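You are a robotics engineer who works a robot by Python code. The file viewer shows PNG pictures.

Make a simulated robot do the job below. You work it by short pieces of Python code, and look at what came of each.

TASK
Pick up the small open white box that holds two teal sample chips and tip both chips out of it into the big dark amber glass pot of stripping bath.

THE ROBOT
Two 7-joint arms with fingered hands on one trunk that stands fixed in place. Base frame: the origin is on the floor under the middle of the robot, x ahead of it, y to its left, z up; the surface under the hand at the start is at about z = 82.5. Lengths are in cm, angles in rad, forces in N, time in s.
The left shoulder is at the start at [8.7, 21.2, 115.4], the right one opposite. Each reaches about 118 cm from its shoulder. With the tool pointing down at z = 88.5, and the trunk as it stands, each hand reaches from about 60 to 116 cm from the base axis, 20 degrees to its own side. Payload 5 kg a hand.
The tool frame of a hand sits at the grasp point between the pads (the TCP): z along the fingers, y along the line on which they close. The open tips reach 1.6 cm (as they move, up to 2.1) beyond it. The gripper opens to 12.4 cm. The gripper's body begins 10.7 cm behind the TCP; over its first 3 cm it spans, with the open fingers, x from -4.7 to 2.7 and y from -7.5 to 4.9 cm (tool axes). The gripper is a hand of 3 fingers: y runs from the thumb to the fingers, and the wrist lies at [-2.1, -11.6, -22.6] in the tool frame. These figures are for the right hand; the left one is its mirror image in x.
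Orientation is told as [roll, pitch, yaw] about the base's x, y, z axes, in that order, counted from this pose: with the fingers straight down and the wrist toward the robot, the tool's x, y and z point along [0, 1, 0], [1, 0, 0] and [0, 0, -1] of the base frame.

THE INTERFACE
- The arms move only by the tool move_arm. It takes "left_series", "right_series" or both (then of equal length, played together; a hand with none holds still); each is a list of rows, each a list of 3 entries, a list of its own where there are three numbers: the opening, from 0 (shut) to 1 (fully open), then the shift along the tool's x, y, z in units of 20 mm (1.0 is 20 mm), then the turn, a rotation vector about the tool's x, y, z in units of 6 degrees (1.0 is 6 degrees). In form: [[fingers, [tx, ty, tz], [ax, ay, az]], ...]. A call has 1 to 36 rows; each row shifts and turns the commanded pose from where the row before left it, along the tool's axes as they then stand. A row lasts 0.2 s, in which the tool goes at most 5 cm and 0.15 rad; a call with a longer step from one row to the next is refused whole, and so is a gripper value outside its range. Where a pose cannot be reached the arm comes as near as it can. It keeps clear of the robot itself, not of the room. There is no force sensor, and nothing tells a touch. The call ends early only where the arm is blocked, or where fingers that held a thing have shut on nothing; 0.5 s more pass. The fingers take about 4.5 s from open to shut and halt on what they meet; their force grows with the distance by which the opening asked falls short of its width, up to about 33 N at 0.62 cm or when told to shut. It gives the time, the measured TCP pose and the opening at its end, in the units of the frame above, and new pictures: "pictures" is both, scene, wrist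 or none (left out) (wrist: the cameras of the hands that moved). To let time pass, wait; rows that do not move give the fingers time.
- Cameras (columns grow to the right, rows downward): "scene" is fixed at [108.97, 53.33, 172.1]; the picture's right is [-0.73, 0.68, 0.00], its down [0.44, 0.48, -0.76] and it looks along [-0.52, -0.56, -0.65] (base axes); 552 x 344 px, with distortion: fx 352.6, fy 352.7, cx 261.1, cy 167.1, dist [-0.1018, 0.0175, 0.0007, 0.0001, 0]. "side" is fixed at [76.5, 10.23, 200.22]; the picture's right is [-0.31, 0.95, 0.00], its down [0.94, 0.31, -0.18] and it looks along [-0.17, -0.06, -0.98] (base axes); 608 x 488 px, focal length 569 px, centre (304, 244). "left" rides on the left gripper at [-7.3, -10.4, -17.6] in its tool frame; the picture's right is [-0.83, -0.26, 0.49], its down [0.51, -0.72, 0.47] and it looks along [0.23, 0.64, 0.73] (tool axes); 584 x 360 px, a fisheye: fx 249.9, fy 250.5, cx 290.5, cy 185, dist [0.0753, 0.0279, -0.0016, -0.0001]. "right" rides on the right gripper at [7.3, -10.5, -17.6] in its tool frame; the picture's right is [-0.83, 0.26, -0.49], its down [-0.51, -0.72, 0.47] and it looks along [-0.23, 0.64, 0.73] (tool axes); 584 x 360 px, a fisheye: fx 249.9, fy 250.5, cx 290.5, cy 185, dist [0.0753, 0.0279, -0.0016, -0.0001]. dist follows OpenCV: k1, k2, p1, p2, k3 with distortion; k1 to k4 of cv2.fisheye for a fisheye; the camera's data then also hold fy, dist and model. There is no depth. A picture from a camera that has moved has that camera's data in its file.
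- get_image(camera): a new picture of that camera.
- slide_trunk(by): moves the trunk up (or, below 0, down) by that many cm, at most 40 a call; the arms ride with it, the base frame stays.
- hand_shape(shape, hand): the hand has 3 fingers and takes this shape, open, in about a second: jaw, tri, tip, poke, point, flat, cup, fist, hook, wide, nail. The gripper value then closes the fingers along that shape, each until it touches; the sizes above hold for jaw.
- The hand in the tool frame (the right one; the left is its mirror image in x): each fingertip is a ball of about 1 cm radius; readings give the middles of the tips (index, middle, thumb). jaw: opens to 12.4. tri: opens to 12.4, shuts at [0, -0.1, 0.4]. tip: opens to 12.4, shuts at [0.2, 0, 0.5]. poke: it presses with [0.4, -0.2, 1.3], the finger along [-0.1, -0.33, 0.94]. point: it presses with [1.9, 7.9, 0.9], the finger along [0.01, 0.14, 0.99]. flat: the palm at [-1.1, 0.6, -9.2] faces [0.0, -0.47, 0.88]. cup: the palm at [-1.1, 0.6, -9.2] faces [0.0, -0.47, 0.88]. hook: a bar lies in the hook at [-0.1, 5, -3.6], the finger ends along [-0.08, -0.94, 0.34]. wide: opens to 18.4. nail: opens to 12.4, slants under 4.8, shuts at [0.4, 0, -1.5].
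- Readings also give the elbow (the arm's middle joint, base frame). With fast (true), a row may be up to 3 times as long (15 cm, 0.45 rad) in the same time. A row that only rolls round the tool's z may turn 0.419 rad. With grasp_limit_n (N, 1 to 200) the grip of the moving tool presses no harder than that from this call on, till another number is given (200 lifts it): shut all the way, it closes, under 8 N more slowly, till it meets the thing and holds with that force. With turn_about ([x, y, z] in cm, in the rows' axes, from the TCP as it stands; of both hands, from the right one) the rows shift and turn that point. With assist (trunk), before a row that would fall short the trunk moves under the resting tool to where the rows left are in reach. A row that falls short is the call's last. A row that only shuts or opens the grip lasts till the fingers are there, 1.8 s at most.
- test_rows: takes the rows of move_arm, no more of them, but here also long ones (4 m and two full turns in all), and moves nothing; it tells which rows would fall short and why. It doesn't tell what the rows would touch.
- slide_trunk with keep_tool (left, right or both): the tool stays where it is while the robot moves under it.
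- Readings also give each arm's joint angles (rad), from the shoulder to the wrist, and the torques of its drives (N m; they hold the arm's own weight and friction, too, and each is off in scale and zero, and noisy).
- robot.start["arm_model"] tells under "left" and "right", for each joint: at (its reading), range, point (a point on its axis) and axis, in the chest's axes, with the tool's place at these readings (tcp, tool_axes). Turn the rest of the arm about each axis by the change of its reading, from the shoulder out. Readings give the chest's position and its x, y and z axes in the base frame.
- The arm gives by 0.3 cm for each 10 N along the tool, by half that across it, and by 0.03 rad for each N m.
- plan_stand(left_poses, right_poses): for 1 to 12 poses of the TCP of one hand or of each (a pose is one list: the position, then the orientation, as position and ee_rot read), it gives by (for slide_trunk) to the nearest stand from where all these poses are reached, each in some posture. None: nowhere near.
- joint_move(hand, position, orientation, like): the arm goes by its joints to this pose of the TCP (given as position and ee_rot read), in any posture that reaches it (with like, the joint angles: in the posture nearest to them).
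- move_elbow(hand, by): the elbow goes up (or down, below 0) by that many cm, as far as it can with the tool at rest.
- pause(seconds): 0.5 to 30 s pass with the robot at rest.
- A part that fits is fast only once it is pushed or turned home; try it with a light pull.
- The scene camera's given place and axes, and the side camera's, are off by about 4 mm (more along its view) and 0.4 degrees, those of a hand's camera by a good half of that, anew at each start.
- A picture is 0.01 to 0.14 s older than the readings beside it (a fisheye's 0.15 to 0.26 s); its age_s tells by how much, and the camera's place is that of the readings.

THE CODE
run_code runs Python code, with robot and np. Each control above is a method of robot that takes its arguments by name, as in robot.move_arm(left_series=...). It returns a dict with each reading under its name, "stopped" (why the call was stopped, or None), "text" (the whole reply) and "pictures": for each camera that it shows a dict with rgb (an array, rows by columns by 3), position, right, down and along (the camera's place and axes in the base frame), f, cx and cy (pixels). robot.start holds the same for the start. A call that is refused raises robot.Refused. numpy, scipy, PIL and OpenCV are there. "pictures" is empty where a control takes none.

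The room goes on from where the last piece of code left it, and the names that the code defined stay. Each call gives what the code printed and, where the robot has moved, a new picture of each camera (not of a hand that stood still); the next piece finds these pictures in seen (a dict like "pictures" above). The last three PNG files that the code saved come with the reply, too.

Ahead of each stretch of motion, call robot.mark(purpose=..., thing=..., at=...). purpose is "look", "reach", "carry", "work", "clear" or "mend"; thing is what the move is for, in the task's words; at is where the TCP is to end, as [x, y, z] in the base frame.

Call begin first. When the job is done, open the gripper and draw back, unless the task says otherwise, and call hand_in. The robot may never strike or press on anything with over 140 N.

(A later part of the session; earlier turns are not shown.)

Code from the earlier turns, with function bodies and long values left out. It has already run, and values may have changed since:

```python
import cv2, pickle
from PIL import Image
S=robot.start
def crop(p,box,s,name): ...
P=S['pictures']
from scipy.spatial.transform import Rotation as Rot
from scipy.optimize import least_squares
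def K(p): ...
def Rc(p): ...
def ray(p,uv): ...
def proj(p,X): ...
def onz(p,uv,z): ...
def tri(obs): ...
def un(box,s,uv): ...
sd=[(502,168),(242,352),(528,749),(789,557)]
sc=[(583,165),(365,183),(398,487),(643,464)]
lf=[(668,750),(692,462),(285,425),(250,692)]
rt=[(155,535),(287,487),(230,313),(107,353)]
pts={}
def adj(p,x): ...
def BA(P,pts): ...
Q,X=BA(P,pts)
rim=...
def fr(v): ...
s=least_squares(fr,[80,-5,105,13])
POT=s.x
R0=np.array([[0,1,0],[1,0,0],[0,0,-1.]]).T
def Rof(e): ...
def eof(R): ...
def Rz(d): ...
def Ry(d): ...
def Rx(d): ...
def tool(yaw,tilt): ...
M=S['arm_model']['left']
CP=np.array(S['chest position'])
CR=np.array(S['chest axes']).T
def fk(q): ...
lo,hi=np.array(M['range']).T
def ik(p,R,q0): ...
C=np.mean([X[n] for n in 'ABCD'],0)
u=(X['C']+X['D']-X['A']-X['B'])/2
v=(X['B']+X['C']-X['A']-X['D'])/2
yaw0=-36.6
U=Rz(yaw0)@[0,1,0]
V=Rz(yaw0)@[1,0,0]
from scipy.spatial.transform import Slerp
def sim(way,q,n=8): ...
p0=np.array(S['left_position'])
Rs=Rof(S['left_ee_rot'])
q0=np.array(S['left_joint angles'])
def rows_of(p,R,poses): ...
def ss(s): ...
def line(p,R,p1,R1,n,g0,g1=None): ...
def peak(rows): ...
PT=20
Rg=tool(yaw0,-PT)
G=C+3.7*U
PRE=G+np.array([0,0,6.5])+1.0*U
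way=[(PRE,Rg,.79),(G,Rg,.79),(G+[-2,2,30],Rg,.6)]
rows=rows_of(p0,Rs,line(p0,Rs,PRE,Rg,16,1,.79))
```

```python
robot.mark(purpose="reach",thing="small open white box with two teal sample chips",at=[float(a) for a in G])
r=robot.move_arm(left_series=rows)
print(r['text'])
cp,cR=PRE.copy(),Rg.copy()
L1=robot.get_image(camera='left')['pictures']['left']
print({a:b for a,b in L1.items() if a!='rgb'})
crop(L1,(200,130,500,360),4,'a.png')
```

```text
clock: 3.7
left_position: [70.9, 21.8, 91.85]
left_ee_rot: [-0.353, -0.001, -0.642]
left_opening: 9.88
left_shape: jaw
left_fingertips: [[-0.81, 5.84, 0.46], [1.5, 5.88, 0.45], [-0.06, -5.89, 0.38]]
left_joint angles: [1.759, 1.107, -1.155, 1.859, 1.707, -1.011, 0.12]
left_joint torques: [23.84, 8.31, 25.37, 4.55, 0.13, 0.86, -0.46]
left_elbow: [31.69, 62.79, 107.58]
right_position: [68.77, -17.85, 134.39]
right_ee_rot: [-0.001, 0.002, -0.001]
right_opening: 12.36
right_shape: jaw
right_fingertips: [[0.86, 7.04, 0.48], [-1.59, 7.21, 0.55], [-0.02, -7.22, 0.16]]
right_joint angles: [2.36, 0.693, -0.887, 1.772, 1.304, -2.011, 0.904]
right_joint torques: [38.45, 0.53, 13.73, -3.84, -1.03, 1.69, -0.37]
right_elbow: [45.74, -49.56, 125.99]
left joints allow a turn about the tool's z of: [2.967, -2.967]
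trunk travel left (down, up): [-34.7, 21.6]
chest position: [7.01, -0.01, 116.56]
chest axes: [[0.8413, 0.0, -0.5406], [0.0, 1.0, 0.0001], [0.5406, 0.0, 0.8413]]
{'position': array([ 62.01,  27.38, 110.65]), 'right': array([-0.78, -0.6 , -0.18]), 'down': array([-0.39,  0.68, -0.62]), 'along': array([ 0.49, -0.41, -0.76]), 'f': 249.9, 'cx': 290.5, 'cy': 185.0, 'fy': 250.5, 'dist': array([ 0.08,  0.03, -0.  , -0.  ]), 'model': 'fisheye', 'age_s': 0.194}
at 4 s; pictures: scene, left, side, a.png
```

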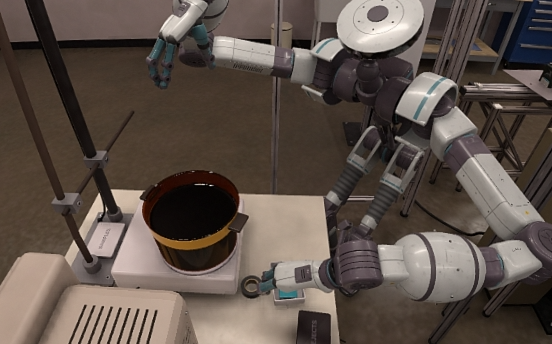

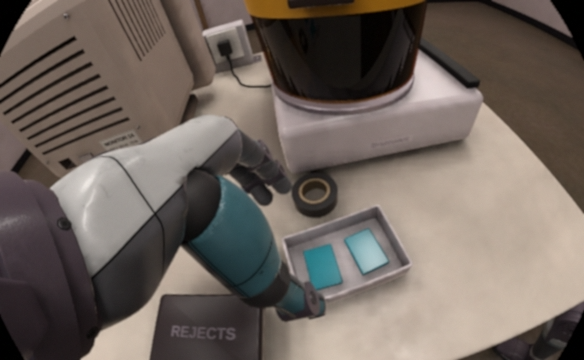

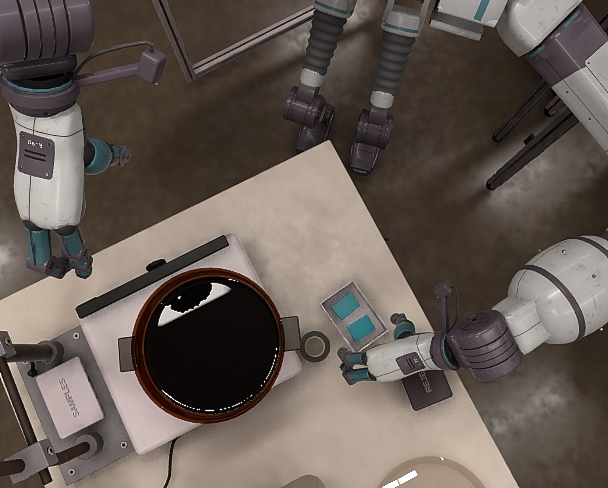

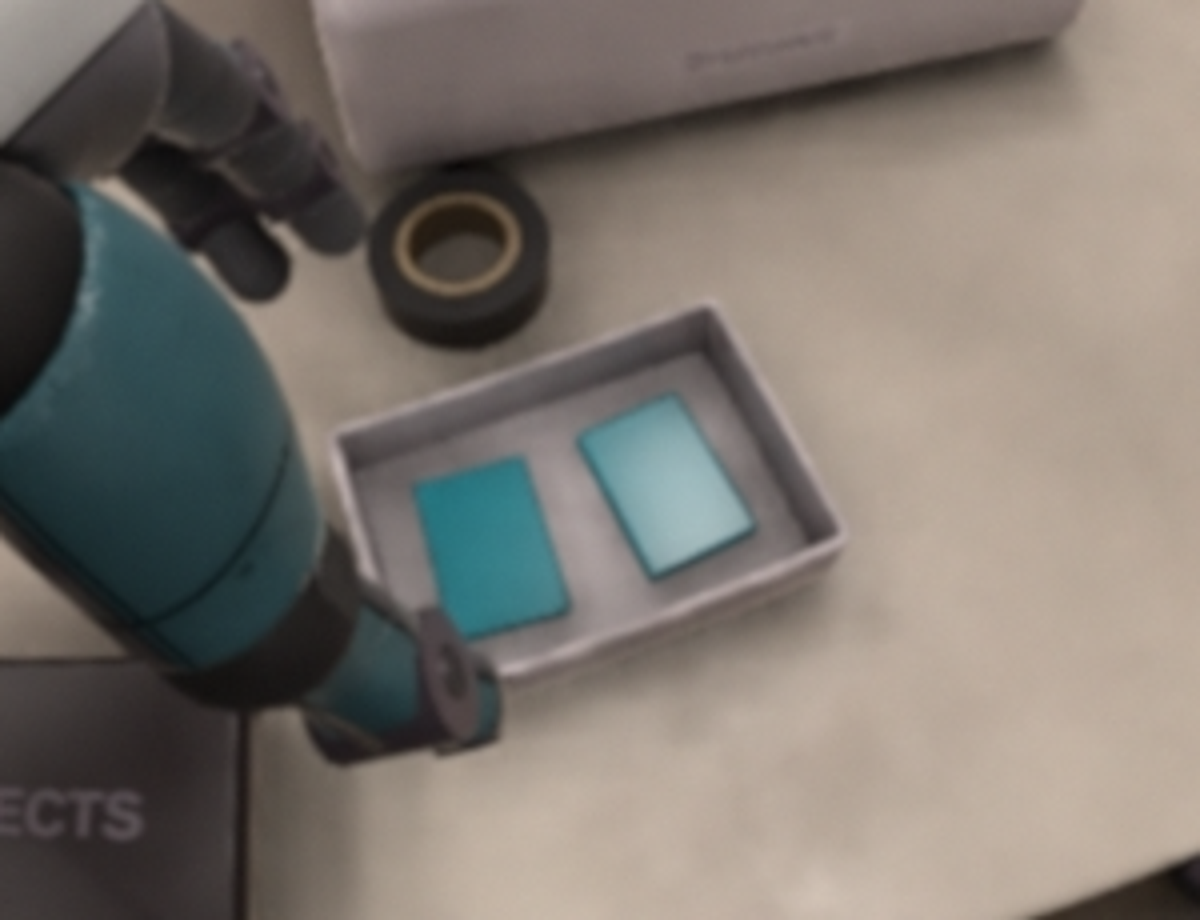

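```python
b=(200,130)
for n,uv in dict(A=(847,541),B=(711,299),C=(329,436),tape=(458,244),rej1=(248,659)).items():
    if n=='rej1': continue
    pts[n]['L1']=un(b,4,uv); print(n,proj(L1,X[n])[0]-un(b,4,uv), onz(L1,un(b,4,uv),X[n][2]),X[n])
P2=dict(P);P2['L1']=L1
Q2,X2=BA(P2,pts)
for n in X2: print(n,X2[n])
for z in (85,85.2,85.4,85.6):
    a_,b_,c_=[onz(L1,pts[n]['L1'],z) for n in 'ABC'];print(z,np.linalg.norm(a_-b_),np.linalg.norm(c_-b_),(a_+c_)/2)
o,d=ray(Q2['L1'],un(b,4,(832,568)));t=(X2['A'][:2]-o[:2])@d[:2]/(d[:2]@d[:2]);print('bottom A',o+t*d)
pm=np.array(r['left_position']);Rm=Rof(r['left_ee_rot'])
tips=pm+np.array(r['left_fingertips'])@Rm.T
print(tips)
def draw(p,box,s,Xs,name,rad=None):
    im=np.array(Image.fromarray(p['rgb']).crop(box).resize(((box[2]-box[0])*s,(box[3]-box[1])*s),Image.BICUBIC))
    for x in Xs:
        uv=(proj(p,x)[0]+.5-box[:2])*s; c=tuple(int(round(a)) for a in uv)
        cv2.circle(im,c,3,(255,0,0),-1)
        if rad: cv2.circle(im,c,int(rad*p['f']*s/np.linalg.norm(x-p['position'])),(255,255,0),1)
    Image.fromarray(im).save(name)
draw(L1,(200,130,450,340),4,list(tips)+[np.r_[X2['A'][:2],82.5]],'a.png',1)
sp=dict(Q2['side']);sp['rgb']=seen['side']['rgb']
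draw(sp,(290,270,430,400),7,list(tips),'b.png',1)
sp=dict(Q2['scene']);sp['rgb']=seen['scene']['rgb']
draw(sp,(230,245,340,325),9,list(tips)+[np.r_[X2[n][:2],82.5] for n in 'CD'],'c.png',1)
```

```text
A [-3.51 -0.54] [60.81 15.64 85.16] [61.17 15.77 85.16]
B [-3.01 -0.58] [67.36 10.78 85.33] [67.71 10.88 85.33]
C [-4.22 -2.12] [74.31 20.53 85.6 ] [74.9 20.6 85.6]
tape [-3.89 -2.42] [75.41 12.63 84.86] [76.09 12.56 84.86]
cost 24.376475185391612 sig [0.13 0.14 0.27]
scene [ 0.21 -0.1   0.08] [-0.09 -0.1   0.62]
right [-0.26 -0.14  0.06] [-0.15  0.26  0.03]
left [ 0.03  0.03 -0.06] [0.06 0.   0.01]
side [ 0.09  0.13 -0.36] [ 0.09 -0.17 -0.02]
L1 [0.14 0.1  0.08] [ 0.04 -0.12 -0.01]
A [61.   15.64 84.95]
B [67.58 10.75 85.17]
C [74.75 20.52 85.24]
D [68.2  25.33 85.12]
h1 [ 72.31   7.77 106.52]
h2 [ 77.13   9.98 106.7 ]
h3 [ 84.65 -18.64 106.49]
h4 [ 89.5  -16.4  106.55]
tape [75.93 12.44 84.44]
rej1 [72.36 26.89 85.69]
85 8.29922228694264 12.156194451071984 [67.71 17.97 85.  ]
85.2 8.234511002054193 12.06140930915329 [67.66 18.04 85.2 ]
85.4 8.169799717165748 11.966624167234608 [67.62 18.11 85.4 ]
85.6 8.105088432277313 11.87183902531592 [67.57 18.19 85.6 ]
bottom A [60.94 15.65 82.93]
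[[75.03 17.57 91.7 ]
 [76.36 19.28 90.92]
 [66.07 25.18 91.51]]
at 4 s; pictures: a.png, b.png, c.png
```

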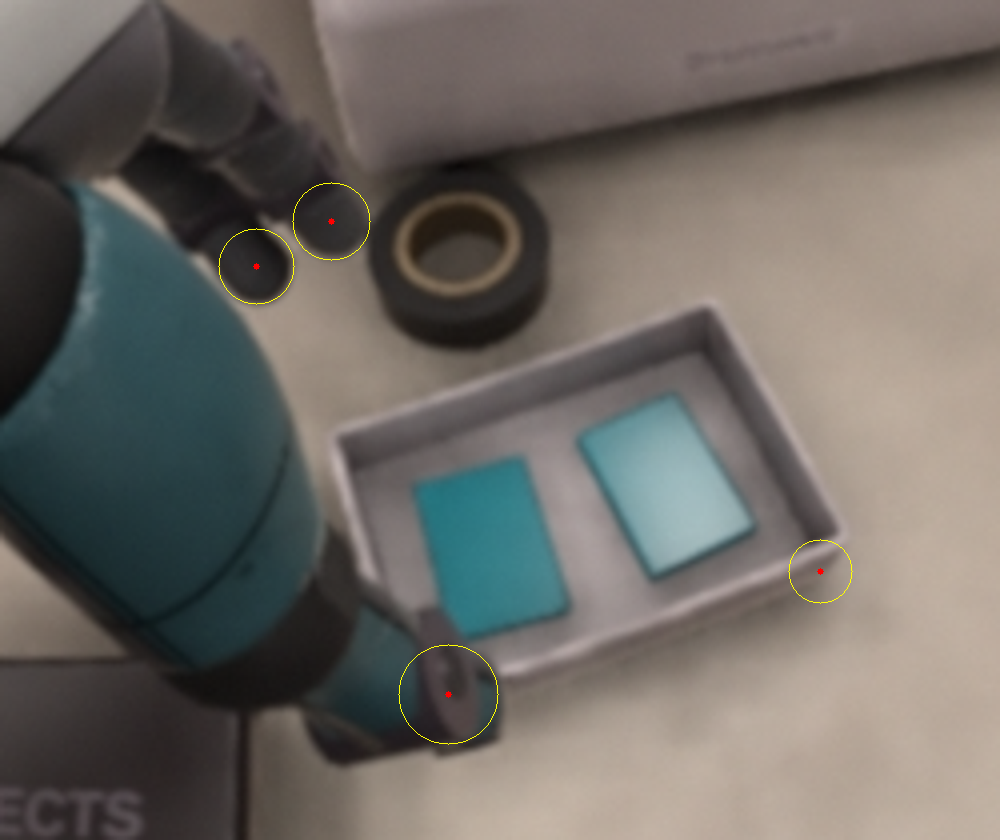

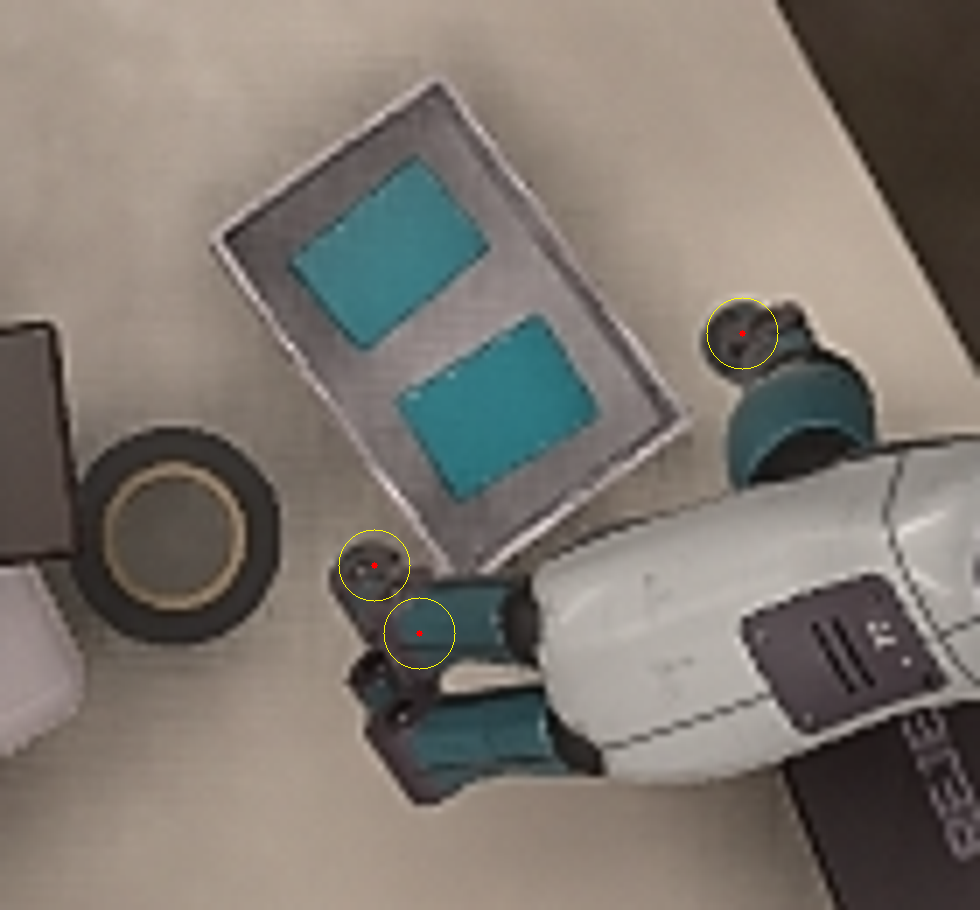

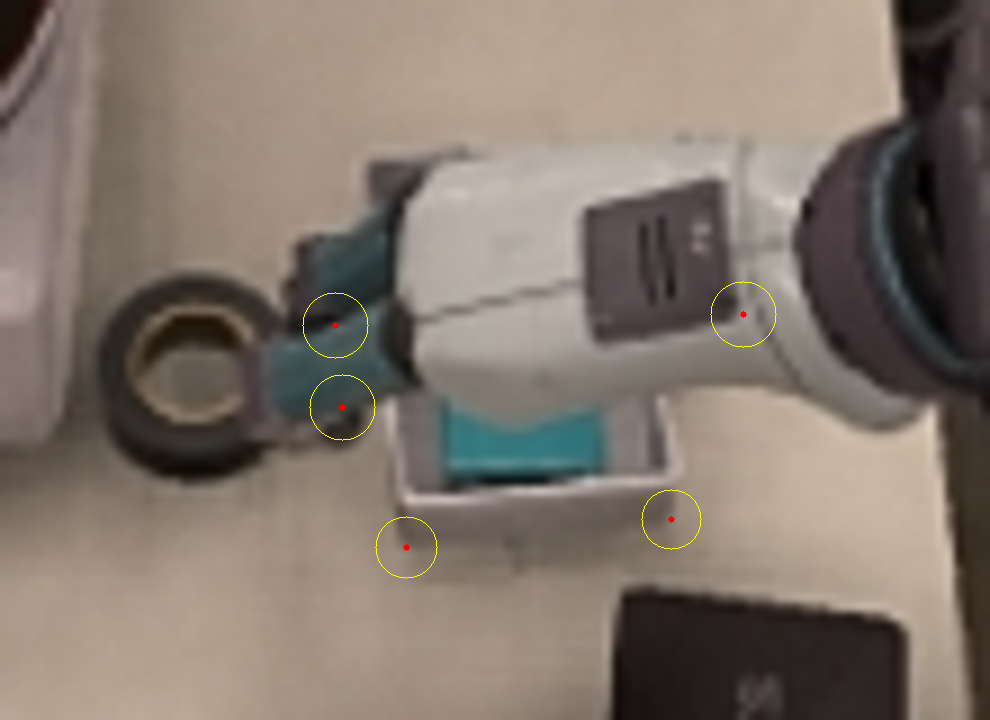

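```python
C2=np.array([67.8,18.05,85.15])
G=C2+3.6*U;G[2]=84.62
robot.mark(purpose="reach",thing="small open white box with two teal sample chips",at=[float(a) for a in G])
def show(r):
    print(r['stopped']);print('\n'.join(l for l in r['text'].split('\n') if not l.startswith('right_') and not l.startswith('chest axes')))
rows=rows_of(cp,cR,line(cp,cR,G,Rg,7,.79));print(peak(rows))
r=robot.move_arm(left_series=rows);show(r);cp=G.copy();print(G)
L2=robot.get_image(camera='left')['pictures']['left']
crop(L2,(200,100,480,340),4,'a.png')
```

```text
(np.float64(1.5439545840495255), np.float64(8.775765866221376e-17))
None
clock: 5.6
left_position: [70.21, 21.0, 84.69]
left_ee_rot: [-0.35, -0.006, -0.641]
left_opening: 9.89
left_shape: jaw
left_fingertips: [[-0.81, 5.84, 0.46], [1.5, 5.88, 0.45], [-0.06, -5.89, 0.38]]
left_joint angles: [1.676, 1.105, -1.204, 1.868, 1.649, -0.901, 0.099]
left_joint torques: [22.81, 10.32, 23.95, 4.81, 0.13, 0.53, -0.47]
left_elbow: [31.21, 62.68, 105.49]
left joints allow a turn about the tool's z of: [2.967, -2.793]
trunk travel left (down, up): [-34.7, 21.6]
chest position: [6.99, -0.0, 116.54]
[69.95 20.94 84.62]
at 6 s; pictures: scene, left, side, a.png
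```

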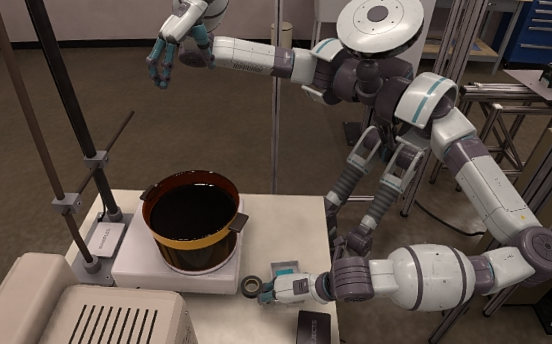

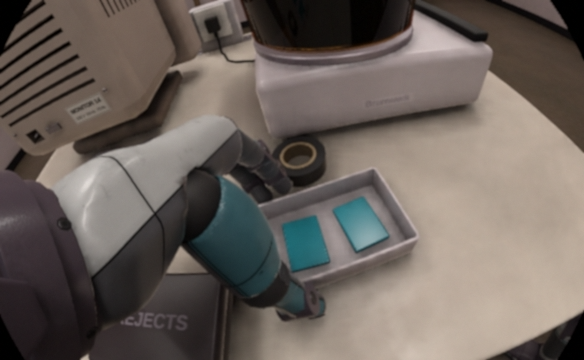

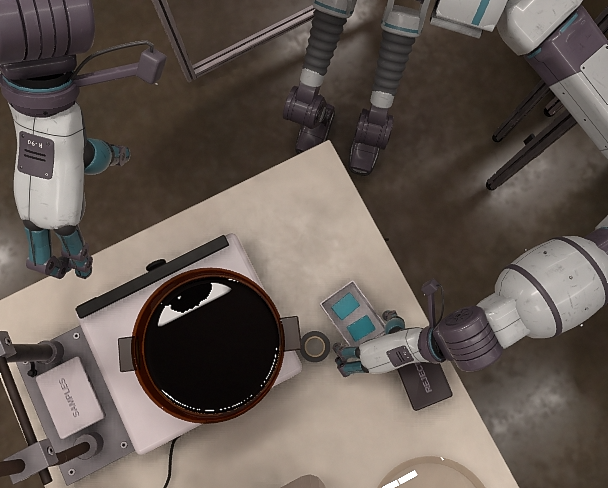

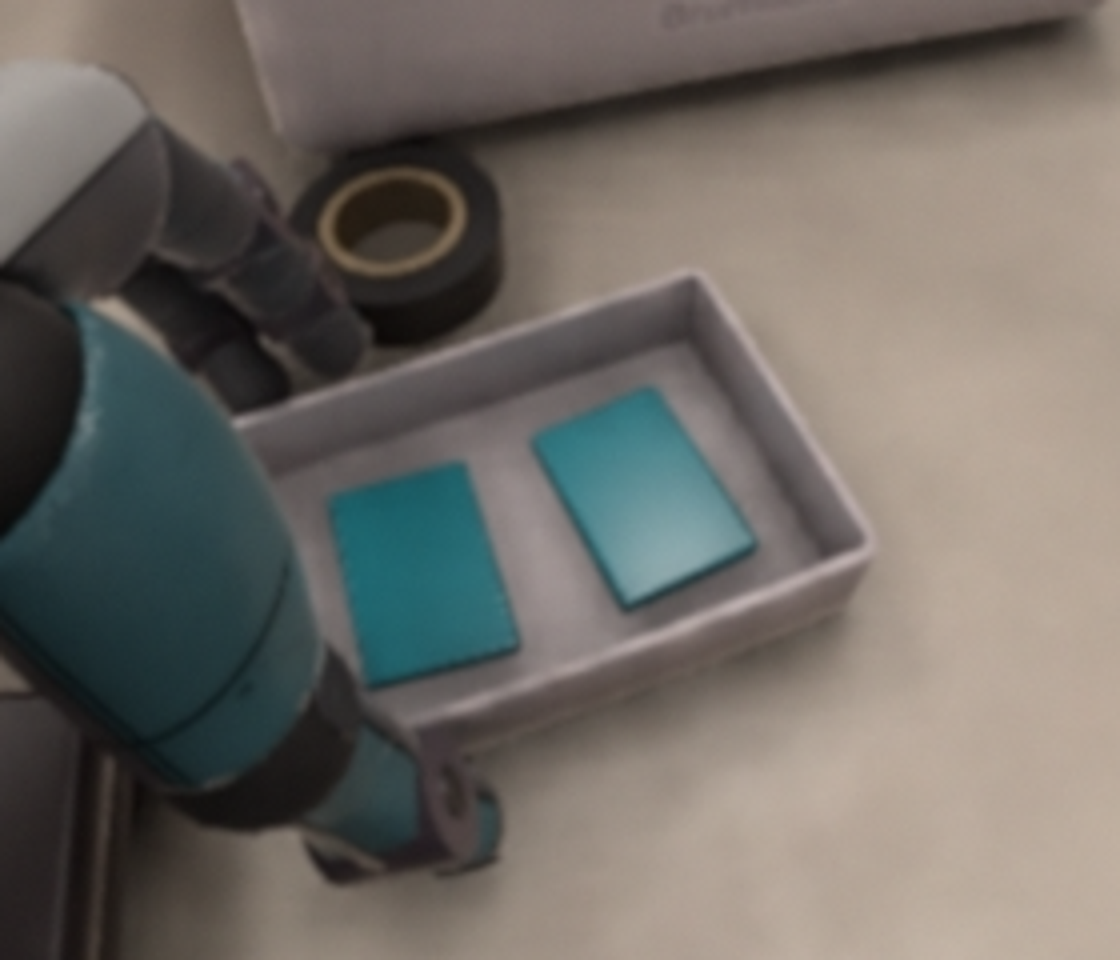

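```python
b=(200,100)
for n,uv in dict(A=(876,549),B=(695,267),tape=(393,221)).items():
    pts[n]['L2']=un(b,4,uv); print(n,onz(L2,un(b,4,uv),85.15 if n!='tape' else 84.45),tri([(L1,pts[n]['L1']),(L2,pts[n]['L2'])]))
P2['L2']=L2
Q3,X3=BA(P2,pts)
for n in 'ABCD': print(n,X3[n])
C3=np.mean([X3[n] for n in 'ABCD'],0)
pm=np.array(r['left_position']);Rm=Rof(r['left_ee_rot'])
tips=pm+np.array(r['left_fingertips'])@Rm.T
print((tips-C3)@np.array([U,V,[0,0,1]]).T)
o,d=ray(Q3['L2'],un(b,4,(847,607)));t=(X3['A'][:2]-o[:2])@d[:2]/(d[:2]@d[:2]);print('bottom A',o+t*d)
```

```text
A [60.71 15.77 85.15] (array([60.72, 15.1 , 84.01]), [array([0.3, 0.1]), array([-0.4, -0.1])])
B [67.3  10.8  85.15] (array([67.54, 10.21, 84.47]), [array([ 0.1, -0. ]), array([-0., -0.])])
tape [75.46 12.59 84.45] (array([76.07, 11.95, 83.63]), [array([-0.2,  0.1]), array([ 0.2, -0.1])])
cost 26.103422726761863 sig [0.11 0.12 0.22]
scene [ 0.2  -0.09  0.08] [-0.08 -0.08  0.62]
right [-0.3  -0.16  0.05] [-0.17  0.3   0.03]
left [-0.01  0.03 -0.07] [0.05 0.05 0.01]
side [ 0.08  0.12 -0.35] [ 0.08 -0.13 -0.01]
L1 [0.07 0.09 0.04] [ 0.05 -0.05  0.01]
L2 [0.15 0.03 0.06] [-0.01 -0.1  -0.01]
A [60.89 15.62 84.9 ]
B [67.5  10.74 85.11]
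C [74.67 20.5  85.16]
D [68.11 25.32 85.04]
[[ 2.88  6.02 -0.48]
 [ 5.05  6.07 -1.26]
 [ 3.64 -5.71 -0.73]]
bottom A [60.85 15.62 82.07]
at 6 s; pictures: none, as the robot has not moved
```

```python
G=cp-0.2*U-0.15*V+[0,0,-0.07]
rows=rows_of(cp,cR,[(G,Rg,.74),(G,Rg,0),(G,Rg,0)])
r=robot.move_arm(left_series=rows,grasp_limit_n=12);show(r);cp=G.copy()
L3=robot.get_image(camera='left')['pictures']['left']
crop(L3,(200,100,480,340),4,'a.png')
```

```text
None
clock: 7.1
left_position: [69.76, 20.86, 84.59]
left_ee_rot: [-0.348, -0.01, -0.643]
left_opening: 7.83
left_shape: jaw
left_fingertips: [[-0.77, 4.9, 0.52], [1.49, 5.1, 0.43], [-0.04, -5.0, 0.26]]
left_joint angles: [1.672, 1.108, -1.204, 1.874, 1.644, -0.895, 0.105]
left_joint torques: [22.31, 11.0, 23.05, 5.07, 0.08, 0.25, -0.46]
left_elbow: [31.17, 62.67, 105.47]
left joints allow a turn about the tool's z of: [2.967, -2.793]
trunk travel left (down, up): [-34.7, 21.6]
chest position: [7.0, -0.01, 116.54]
at 7 s; pictures: scene, left, side, a.png
```

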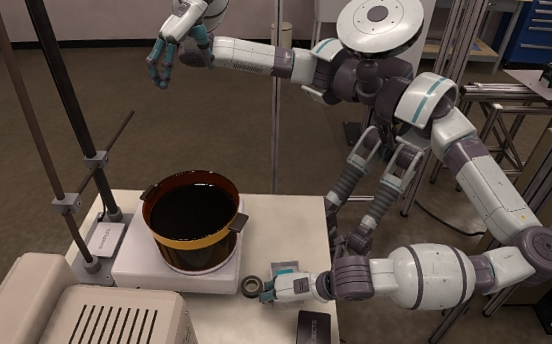

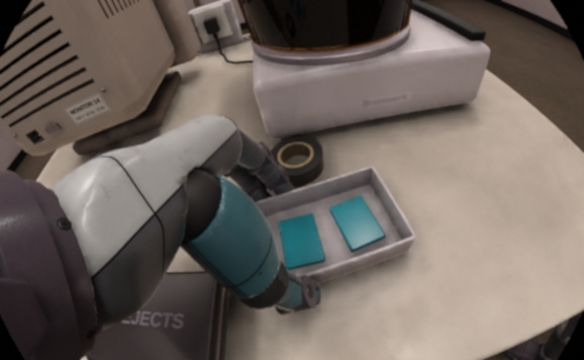

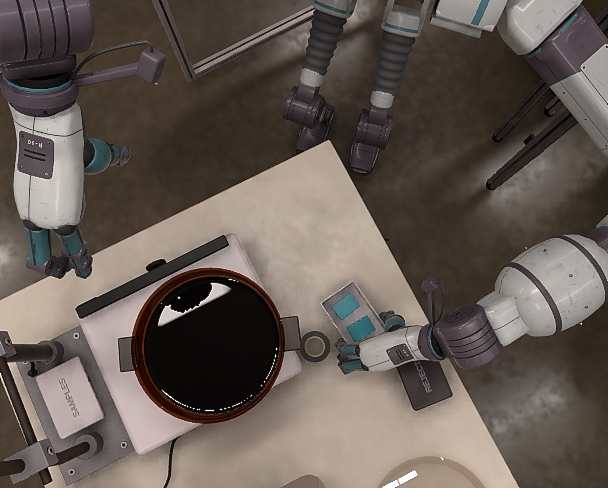

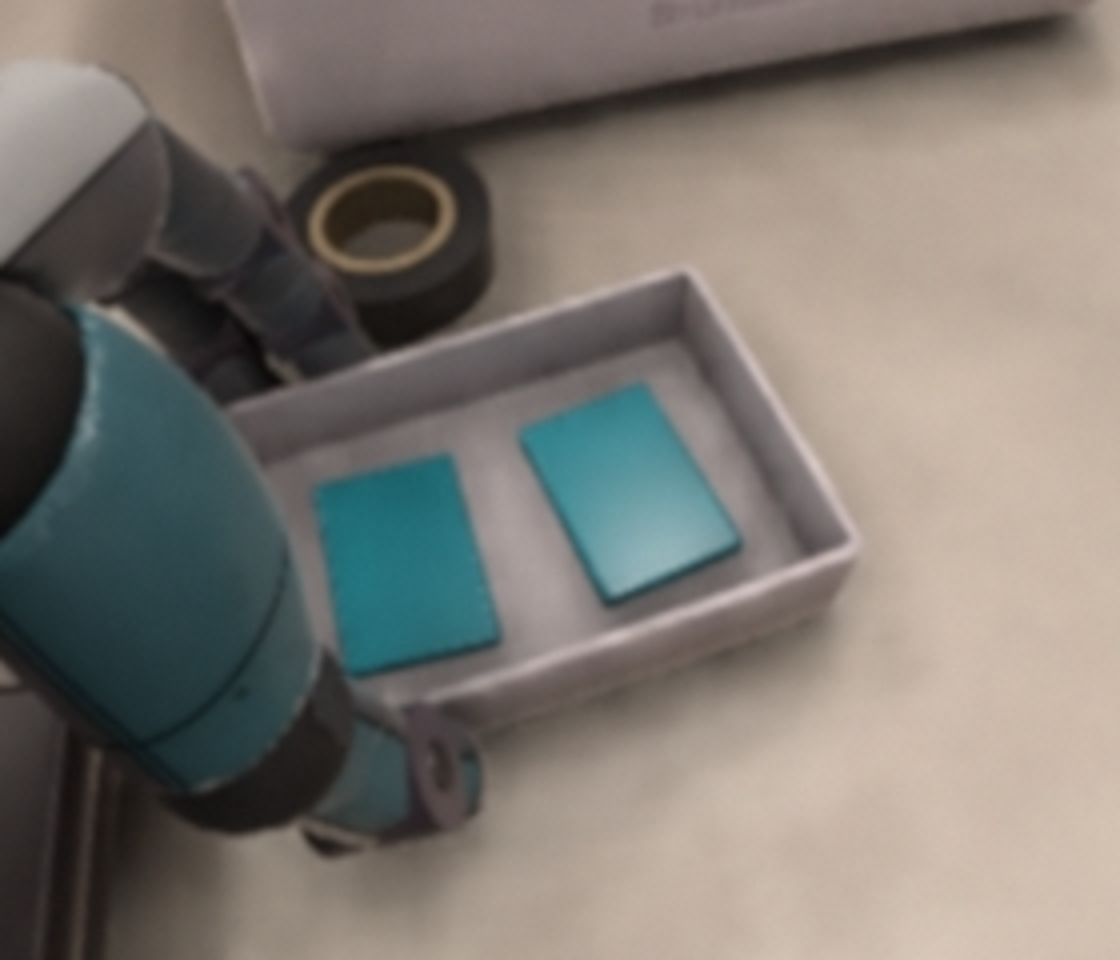

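```python
pG=np.array(r['left_position']);RG=Rof(r['left_ee_rot'])
robot.mark(purpose="carry",thing="small open white box with two teal sample chips",at=[86.5,-1.5,119.5])
LIFT=G+[0,0,4.5]-0.3*V
rows=rows_of(cp,cR,line(cp,cR,LIFT,Rg,5,0))
r=robot.move_arm(left_series=rows);show(r);cp=LIFT.copy()
L4=robot.get_image(camera='left')['pictures']['left']
crop(L4,(200,100,480,340),4,'a.png')
```

```text
None
clock: 8.7
left_position: [69.45, 21.08, 89.02]
left_ee_rot: [-0.35, -0.002, -0.641]
left_opening: 7.96
left_shape: jaw
left_fingertips: [[-0.77, 4.9, 0.52], [1.53, 5.01, 0.41], [-0.01, -5.03, 0.41]]
left_joint angles: [1.714, 1.119, -1.164, 1.899, 1.669, -0.965, 0.138]
left_joint torques: [23.89, 8.33, 25.53, 4.23, 0.37, 0.8, -0.44]
left_elbow: [30.79, 62.74, 106.9]
left joints allow a turn about the tool's z of: [2.967, -3.142]
trunk travel left (down, up): [-34.7, 21.6]
chest position: [7.07, -0.04, 116.46]
at 9 s; pictures: scene, left, side, a.png
```

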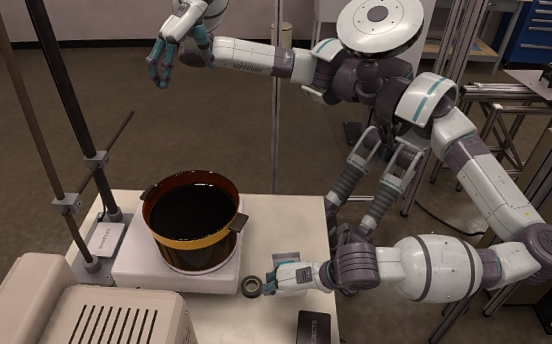

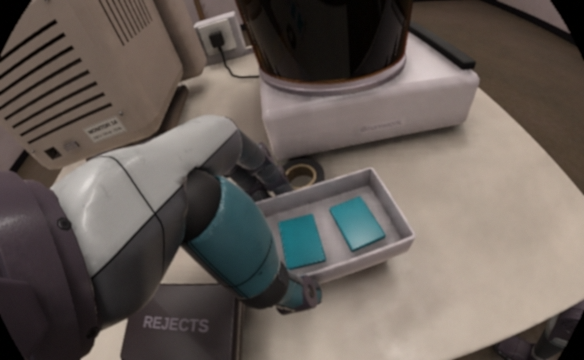

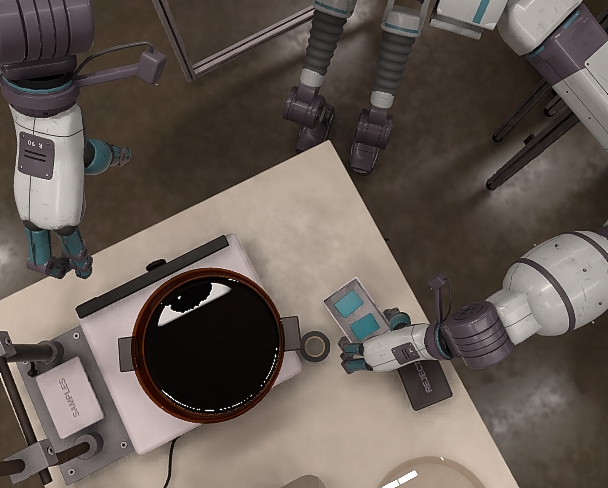

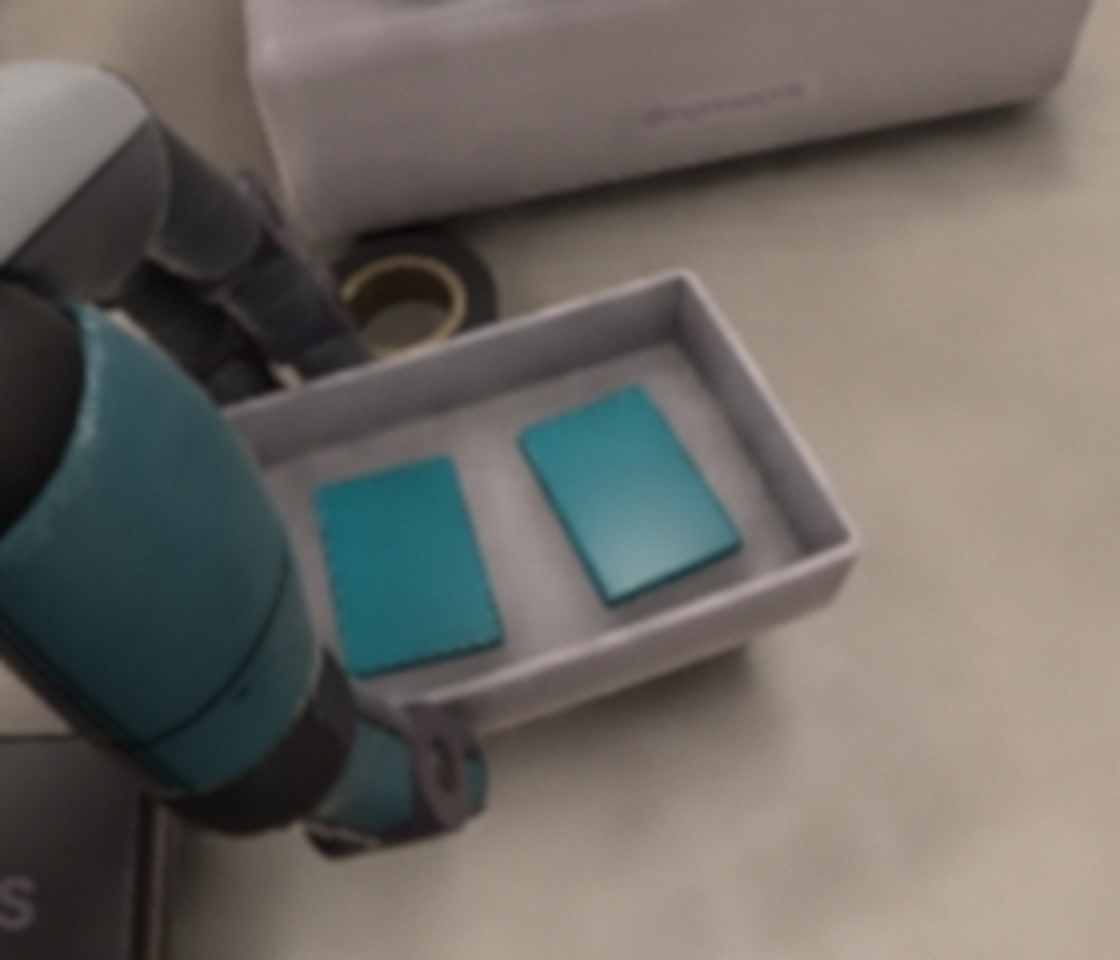

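```python
print('monitor corner',tri([(Q3['scene'],(178,295)),(Q3['left'],(350,116)),(Q3['right'],(138,62))]))
print('monitor bezel',tri([(Q3['scene'],(62,256)),(Q3['left'],(384,26)),(Q3['right'],(269,67))]))
def fr(v): return [np.linalg.norm(onz(Q3[c],u,v[2])[:2]-v[:2])-v[3] for c in rim for u in rim[c]]
POT=least_squares(fr,[80,-5,105,13]).x;print(POT)
boxpts=np.array([[x,y,z] for x in np.linspace(-9.5,2.6,13) for y in np.linspace(-4.1,4.1,9) for z in (-.5,2.1)])@Ry(PT).T  # tool frame
handpts=np.array([[x,y,z] for z in np.linspace(-15.9,1.5,18) for x in ((-3.1,0,4.7) if z<-2 else (-2,0,3)) for y in np.linspace(-7+min(0,z+12),8 if z>-10 else 5,12)])
ax=np.array([0,.6,.8]);e2=np.array([0,.8,-.6])
wr=np.array([[2.1,-11.6,-22.6]+ax*t+5.5*(np.cos(a)*np.array([1,0,0])+np.sin(a)*e2) for t in np.linspace(-5,11,6) for a in np.linspace(0,6.28,16)])
cam=np.array([[-7.3+x,-10.4+y,-17.6+z] for x in(-3,3) for y in (-3,3) for z in (-3,3)])
def dpot(W):
    rr=np.linalg.norm(W[:,:2]-POT[:2],axis=1)
    d=np.hypot(rr-POT[3],np.maximum(0,W[:,2]-POT[2]))
    H=np.array([X3['h1']+(X3['h2']-X3['h1'])*t for t in np.linspace(0,1,8)])
    return min(d.min(),np.linalg.norm(W[:,None]-H[None],axis=2).min())
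YP=-68
def pourpose(th):
    z=np.interp(th,[0,15,40,70,90,145],[114.3,113.5,112.0,110.8,110.4,111.8])
    Rb=tool(YP,th);lip=Rb@[-9.5,0,-.5]
    off=np.interp(th,[0,90,145],[-1.5,1.2,0.5])
    return np.r_[POT[:2],z]+off*(Rz(YP)@[0,1,0])-lip,tool(YP,th-PT),0
def bez(Pts,s):
    Pts=[np.array(a,float) for a in Pts]
    while len(Pts)>1: Pts=[a+(b-a)*s for a,b in zip(Pts[:-1],Pts[1:])]
    return Pts[0]
E=pourpose(12)[0]
ctrl=[cp,cp+[-1,1,26],[70,21,122],E+[-7,8,2],E]
carry=[]
for s in np.linspace(0,1,23)[1:]:
    t=ss(s)**1.25
    carry.append((bez(ctrl,t),tool(yaw0+(YP-yaw0)*ss(s),12*ss((s-.6)/.4)-PT),0))
ths=np.r_[15,20,26,33,40,47,54,61,68,75,81,86,90,94,98,102,106,110,114,118,122,126,129,131]
pour=[pourpose(t) for t in ths]
q=np.array(r['left_joint angles'])
for i,(p,R,g) in enumerate(carry+pour):
    q,e=ik(p,R,q)
    print(i,p,['%.1f'%dpot(p+A@R.T) for A in (boxpts,handpts,wr,cam)],'low %.1f'%(p+boxpts@R.T)[:,2].min(),q,fk(q)[2][5][0])
rc=rows_of(cp,cR,carry);rp=rows_of(carry[-1][0],carry[-1][1],pour);print(peak(rc),peak(rp))
print(robot.test_rows(left_series=rows_of(cp,cR,carry[1::2]+pour))['text'])
```

```text
monitor corner (array([ 98.04,  19.24, 113.9 ]), [array([2.8, 0.2]), array([-1.6, -2.1]), array([1.1, 2. ])])
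monitor bezel (array([113.15,  -2.99, 119.36]), [array([-15.5,  -9.6]), array([2.2, 3. ]), array([-11.3,   0.6])])
[ 80.88  -4.36 108.15  12.2 ]
0 [69.46 21.05 89.22] ['8.5', '7.6', '16.9', '18.1'] low 87.1 [ 1.72  1.12 -1.16  1.9   1.67 -0.97  0.14] [ 66.    35.77 109.69]
1 [69.43 21.08 89.99] ['8.6', '7.6', '16.8', '18.2'] low 87.9 [ 1.72  1.12 -1.16  1.9   1.68 -0.98  0.13] [ 66.11  35.83 110.45]
2 [69.38 21.14 91.49] ['8.8', '7.6', '16.8', '18.5'] low 89.4 [ 1.74  1.12 -1.15  1.9   1.7  -1.01  0.12] [ 66.28  35.93 111.95]
3 [69.31 21.21 93.72] ['9.1', '7.2', '17.1', '19.1'] low 91.6 [ 1.77  1.11 -1.13  1.89  1.74 -1.05  0.11] [ 66.51  36.06 114.18]
4 [69.26 21.27 96.58] ['9.4', '6.4', '17.8', '20.2'] low 94.5 [ 1.81  1.11 -1.11  1.88  1.77 -1.1   0.09] [ 66.82  36.18 117.05]
5 [69.25 21.28 99.88] ['9.5', '5.8', '19.1', '21.8'] low 97.8 [ 1.85  1.09 -1.09  1.87  1.81 -1.16  0.08] [ 67.23  36.26 120.35]
6 [ 69.35  21.19 103.4 ] ['7.8', '5.2', '20.8', '23.7'] low 101.3 [ 1.9   1.07 -1.07  1.84  1.85 -1.22  0.07] [ 67.79  36.22 123.86]
7 [ 69.6   20.91 106.87] ['7.3', '4.8', '22.7', '25.6'] low 104.8 [ 1.94  1.04 -1.06  1.8   1.89 -1.28  0.06] [ 68.55  35.99 127.33]
8 [ 70.1   20.37 110.07] ['6.9', '4.9', '24.6', '27.2'] low 108.0 [ 1.99  1.   -1.04  1.76  1.92 -1.34  0.04] [ 69.58  35.48 130.53]
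9 [ 70.88  19.48 112.81] ['7.2', '5.8', '26.1', '28.4'] low 110.7 [ 2.03  0.95 -1.04  1.7   1.94 -1.4   0.03] [ 70.92  34.6  133.27]
10 [ 72.    18.19 114.96] ['7.7', '6.9', '26.6', '29.1'] low 112.9 [ 2.07  0.9  -1.04  1.64  1.95 -1.44  0.  ] [ 72.61  33.3  135.42]
11 [ 73.47  16.49 116.45] ['7.9', '6.8', '26.1', '29.1'] low 114.4 [ 2.1   0.84 -1.04  1.57  1.96 -1.47 -0.02] [ 74.63  31.56 136.92]
12 [ 75.25  14.4  117.32] ['7.5', '6.8', '25.2', '28.5'] low 115.2 [ 2.12  0.77 -1.05  1.5   1.96 -1.49 -0.06] [ 76.96  29.42 137.78]
13 [ 77.26  12.02 117.63] ['7.3', '7.1', '24.0', '27.4'] low 115.5 [ 2.14  0.69 -1.06  1.42  1.95 -1.5  -0.1 ] [ 79.42  26.91 138.14]
14 [ 79.4    9.48 117.53] ['7.1', '7.0', '22.5', '26.1'] low 115.2 [ 2.16  0.62 -1.08  1.34  1.93 -1.51 -0.14] [ 81.74  24.11 138.21]
15 [ 81.53   6.94 117.15] ['6.4', '6.7', '20.9', '24.9'] low 114.6 [ 2.17  0.55 -1.09  1.27  1.9  -1.51 -0.2 ] [ 83.82  21.23 138.07]
16 [ 83.53   4.58 116.64] ['5.7', '6.3', '19.6', '23.9'] low 113.8 [ 2.18  0.49 -1.11  1.2   1.88 -1.5  -0.25] [ 85.59  18.49 137.84]
17 [ 85.27   2.53 116.13] ['5.8', '5.8', '18.6', '23.2'] low 112.9 [ 2.19  0.43 -1.12  1.13  1.85 -1.49 -0.3 ] [ 86.98  16.06 137.61]
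18 [ 86.68   0.88 115.7 ] ['5.8', '5.5', '18.0', '22.7'] low 112.2 [ 2.2   0.39 -1.13  1.08  1.83 -1.48 -0.35] [ 87.98  14.09 137.41]
19 [ 87.7   -0.31 115.39] ['5.6', '5.3', '17.6', '22.4'] low 111.6 [ 2.21  0.36 -1.14  1.05  1.81 -1.47 -0.38] [ 88.62  12.64 137.27]
20 [ 88.32  -1.02 115.21] ['5.4', '5.1', '17.4', '22.3'] low 111.2 [ 2.21  0.34 -1.15  1.03  1.8  -1.46 -0.41] [ 88.96  11.75 137.2 ]
21 [ 88.53  -1.27 115.15] ['5.4', '5.1', '17.4', '22.2'] low 111.1 [ 2.21  0.33 -1.15  1.02  1.8  -1.46 -0.41] [ 89.06  11.44 137.18]
22 [ 88.53  -1.27 115.48] ['5.8', '5.6', '17.8', '22.3'] low 111.0 [ 2.22  0.35 -1.16  1.06  1.77 -1.44 -0.41] [ 87.98  11.   137.76]
23 [ 88.48  -1.29 115.98] ['6.3', '6.3', '18.4', '22.5'] low 110.8 [ 2.23  0.37 -1.17  1.13  1.72 -1.4  -0.4 ] [ 86.11  10.25 138.53]
24 [ 88.33  -1.35 116.56] ['6.8', '7.0', '19.0', '21.9'] low 110.5 [ 2.24  0.4  -1.19  1.22  1.65 -1.36 -0.38] [ 83.77   9.3  139.21]
25 [ 88.04  -1.46 117.17] ['7.3', '7.4', '19.6', '21.1'] low 110.2 [ 2.25  0.42 -1.21  1.31  1.56 -1.31 -0.36] [ 80.93   8.15 139.63]
26 [ 87.64  -1.62 117.72] ['7.5', '7.8', '19.8', '19.8'] low 110.0 [ 2.27  0.45 -1.23  1.41  1.47 -1.27 -0.32] [ 78.01   6.98 139.64]
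27 [ 87.14  -1.83 118.33] ['7.7', '8.3', '19.9', '18.5'] low 109.9 [ 2.28  0.47 -1.26  1.5   1.36 -1.23 -0.29] [ 75.07   5.79 139.39]
28 [ 86.54  -2.07 118.83] ['7.7', '8.7', '19.7', '17.0'] low 109.9 [ 2.29  0.49 -1.28  1.59  1.25 -1.21 -0.24] [ 72.15   4.61 138.72]
29 [ 85.86  -2.35 119.23] ['7.5', '9.1', '18.8', '15.4'] low 109.9 [ 2.3   0.51 -1.31  1.68  1.13 -1.2  -0.2 ] [ 69.29   3.45 137.64]
30 [ 85.11  -2.65 119.5 ] ['7.4', '9.4', '17.7', '13.8'] low 109.9 [ 2.3   0.52 -1.33  1.76  1.   -1.19 -0.16] [ 66.55   2.35 136.17]
31 [ 84.3   -2.97 119.75] ['7.2', '9.7', '16.5', '12.1'] low 110.0 [ 2.3   0.53 -1.36  1.83  0.86 -1.2  -0.11] [ 63.97   1.3  134.43]
32 [ 83.58  -3.27 119.88] ['7.1', '9.9', '15.2', '10.7'] low 110.2 [ 2.3   0.53 -1.38  1.89  0.74 -1.21 -0.08] [ 61.91   0.47 132.68]
33 [ 82.96  -3.52 119.92] ['7.0', '10.0', '14.1', '9.6'] low 110.3 [ 2.29  0.53 -1.41  1.94  0.64 -1.23 -0.06] [ 60.32  -0.17 131.04]
34 [ 82.45  -3.72 119.9 ] ['7.0', '10.1', '13.2', '8.7'] low 110.4 [ 2.29  0.53 -1.43  1.97  0.56 -1.24 -0.05] [ 59.14  -0.65 129.61]
35 [ 81.79  -3.99 120.01] ['7.1', '10.3', '12.4', '8.0'] low 110.5 [ 2.29  0.53 -1.45  2.01  0.47 -1.26 -0.04] [ 57.9   -1.15 128.28]
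36 [ 81.13  -4.26 120.08] ['7.3', '10.1', '11.7', '7.4'] low 110.6 [ 2.28  0.53 -1.47  2.04  0.39 -1.28 -0.03] [ 56.75  -1.62 126.85]
37 [ 80.47  -4.52 120.1 ] ['7.4', '9.8', '10.9', '6.9'] low 110.7 [ 2.28  0.52 -1.49  2.07  0.31 -1.3  -0.02] [ 55.7   -2.04 125.35]
38 [ 79.82  -4.79 120.08] ['7.6', '9.3', '10.2', '6.4'] low 110.8 [ 2.27  0.52 -1.52  2.09  0.22 -1.32 -0.02] [ 54.76  -2.42 123.77]
39 [ 79.18  -5.04 120.01] ['7.8', '8.8', '9.4', '6.0'] low 110.9 [ 2.26  0.51 -1.55  2.11  0.14 -1.34 -0.02] [ 53.93  -2.75 122.14]
40 [ 78.55  -5.3  119.89] ['8.0', '7.9', '8.7', '5.8'] low 111.0 [ 2.26  0.51 -1.57  2.13  0.05 -1.36 -0.02] [ 53.21  -3.04 120.44]
41 [ 77.93  -5.55 119.74] ['8.2', '7.1', '8.0', '5.6'] low 111.1 [ 2.25  0.5  -1.61  2.14 -0.03 -1.38 -0.02] [ 52.61  -3.29 118.7 ]
42 [ 77.34  -5.79 119.54] ['8.4', '6.3', '7.3', '5.4'] low 111.2 [ 2.24  0.49 -1.64  2.16 -0.12 -1.4  -0.03] [ 52.14  -3.48 116.93]
43 [ 76.76  -6.02 119.3 ] ['8.6', '5.5', '6.6', '5.1'] low 111.3 [ 2.23  0.49 -1.67  2.16 -0.21 -1.41 -0.04] [ 51.78  -3.62 115.13]
44 [ 76.35  -6.19 119.09] ['8.7', '4.9', '6.2', '4.8'] low 111.4 [ 2.23  0.48 -1.7   2.16 -0.27 -1.42 -0.04] [ 51.6   -3.7  113.76]
45 [ 76.08  -6.3  118.94] ['8.7', '4.5', '5.9', '4.6'] low 111.4 [ 2.22  0.48 -1.72  2.16 -0.32 -1.43 -0.05] [ 51.51  -3.73 112.85]
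(np.float64(3.514211318072698), np.float64(0.043517171952093946)) (np.float64(0.9046826776419162), np.float64(0.12217304763960328))
every row is in reach
left fingertips at the last pose, as now bent (base frame): [[78.7, -10.6, 118.4], [77.9, -11.0, 120.5], [74.6, -1.5, 119.1]]
at 9 s; pictures: scene, side
```

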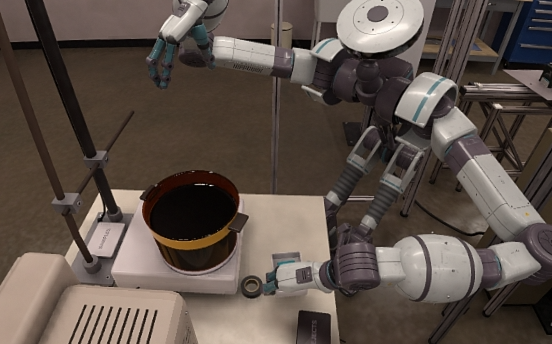

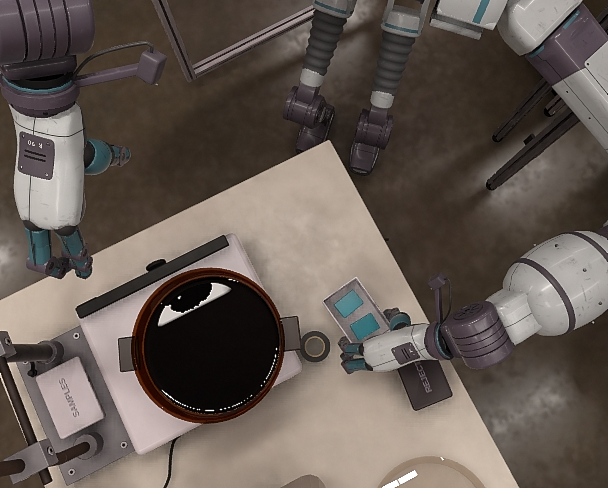

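```python
robot.mark(purpose="carry",thing="small open white box with two teal sample chips",at=[float(a) for a in carry[-1][0]])
r=robot.move_arm(left_series=rc);show(r);cp,cR=carry[-1][0].copy(),carry[-1][1].copy();print(cp,eof(cR))
L5=robot.get_image(camera='left')['pictures']['left']
ring=[POT[:3]+POT[3]*np.array([np.cos(a),np.sin(a),0]) for a in np.linspace(0,6.28,36)]
pm=np.array(r['left_position']);Rm=Rof(r['left_ee_rot'])
lipt=Ry(PT)@[-9.5,0,-.5]
draw(L5,(150,60,584,360),3,ring+[POT[:3],pm+Rm@lipt],'a.png')
```

```text
None
clock: 13.6
left_position: [88.64, -1.29, 115.12]
left_ee_rot: [-0.141, -0.002, -1.184]
left_opening: 8.04
left_shape: jaw
left_fingertips: [[-0.77, 4.9, 0.52], [1.53, 5.01, 0.41], [-0.01, -5.03, 0.41]]
left_joint angles: [2.203, 0.333, -1.147, 1.021, 1.791, -1.456, -0.41]
left_joint torques: [38.97, -3.67, 21.64, 4.81, 0.62, 0.65, -0.41]
left_elbow: [54.6, 33.88, 119.88]
left joints allow a turn about the tool's z of: [0.698, -2.793]
trunk travel left (down, up): [-34.7, 21.6]
chest position: [7.04, -0.1, 116.83]
[ 88.53  -1.27 115.15] [-0.14  0.   -1.19]
at 14 s; pictures: scene, left, side, a.png
```

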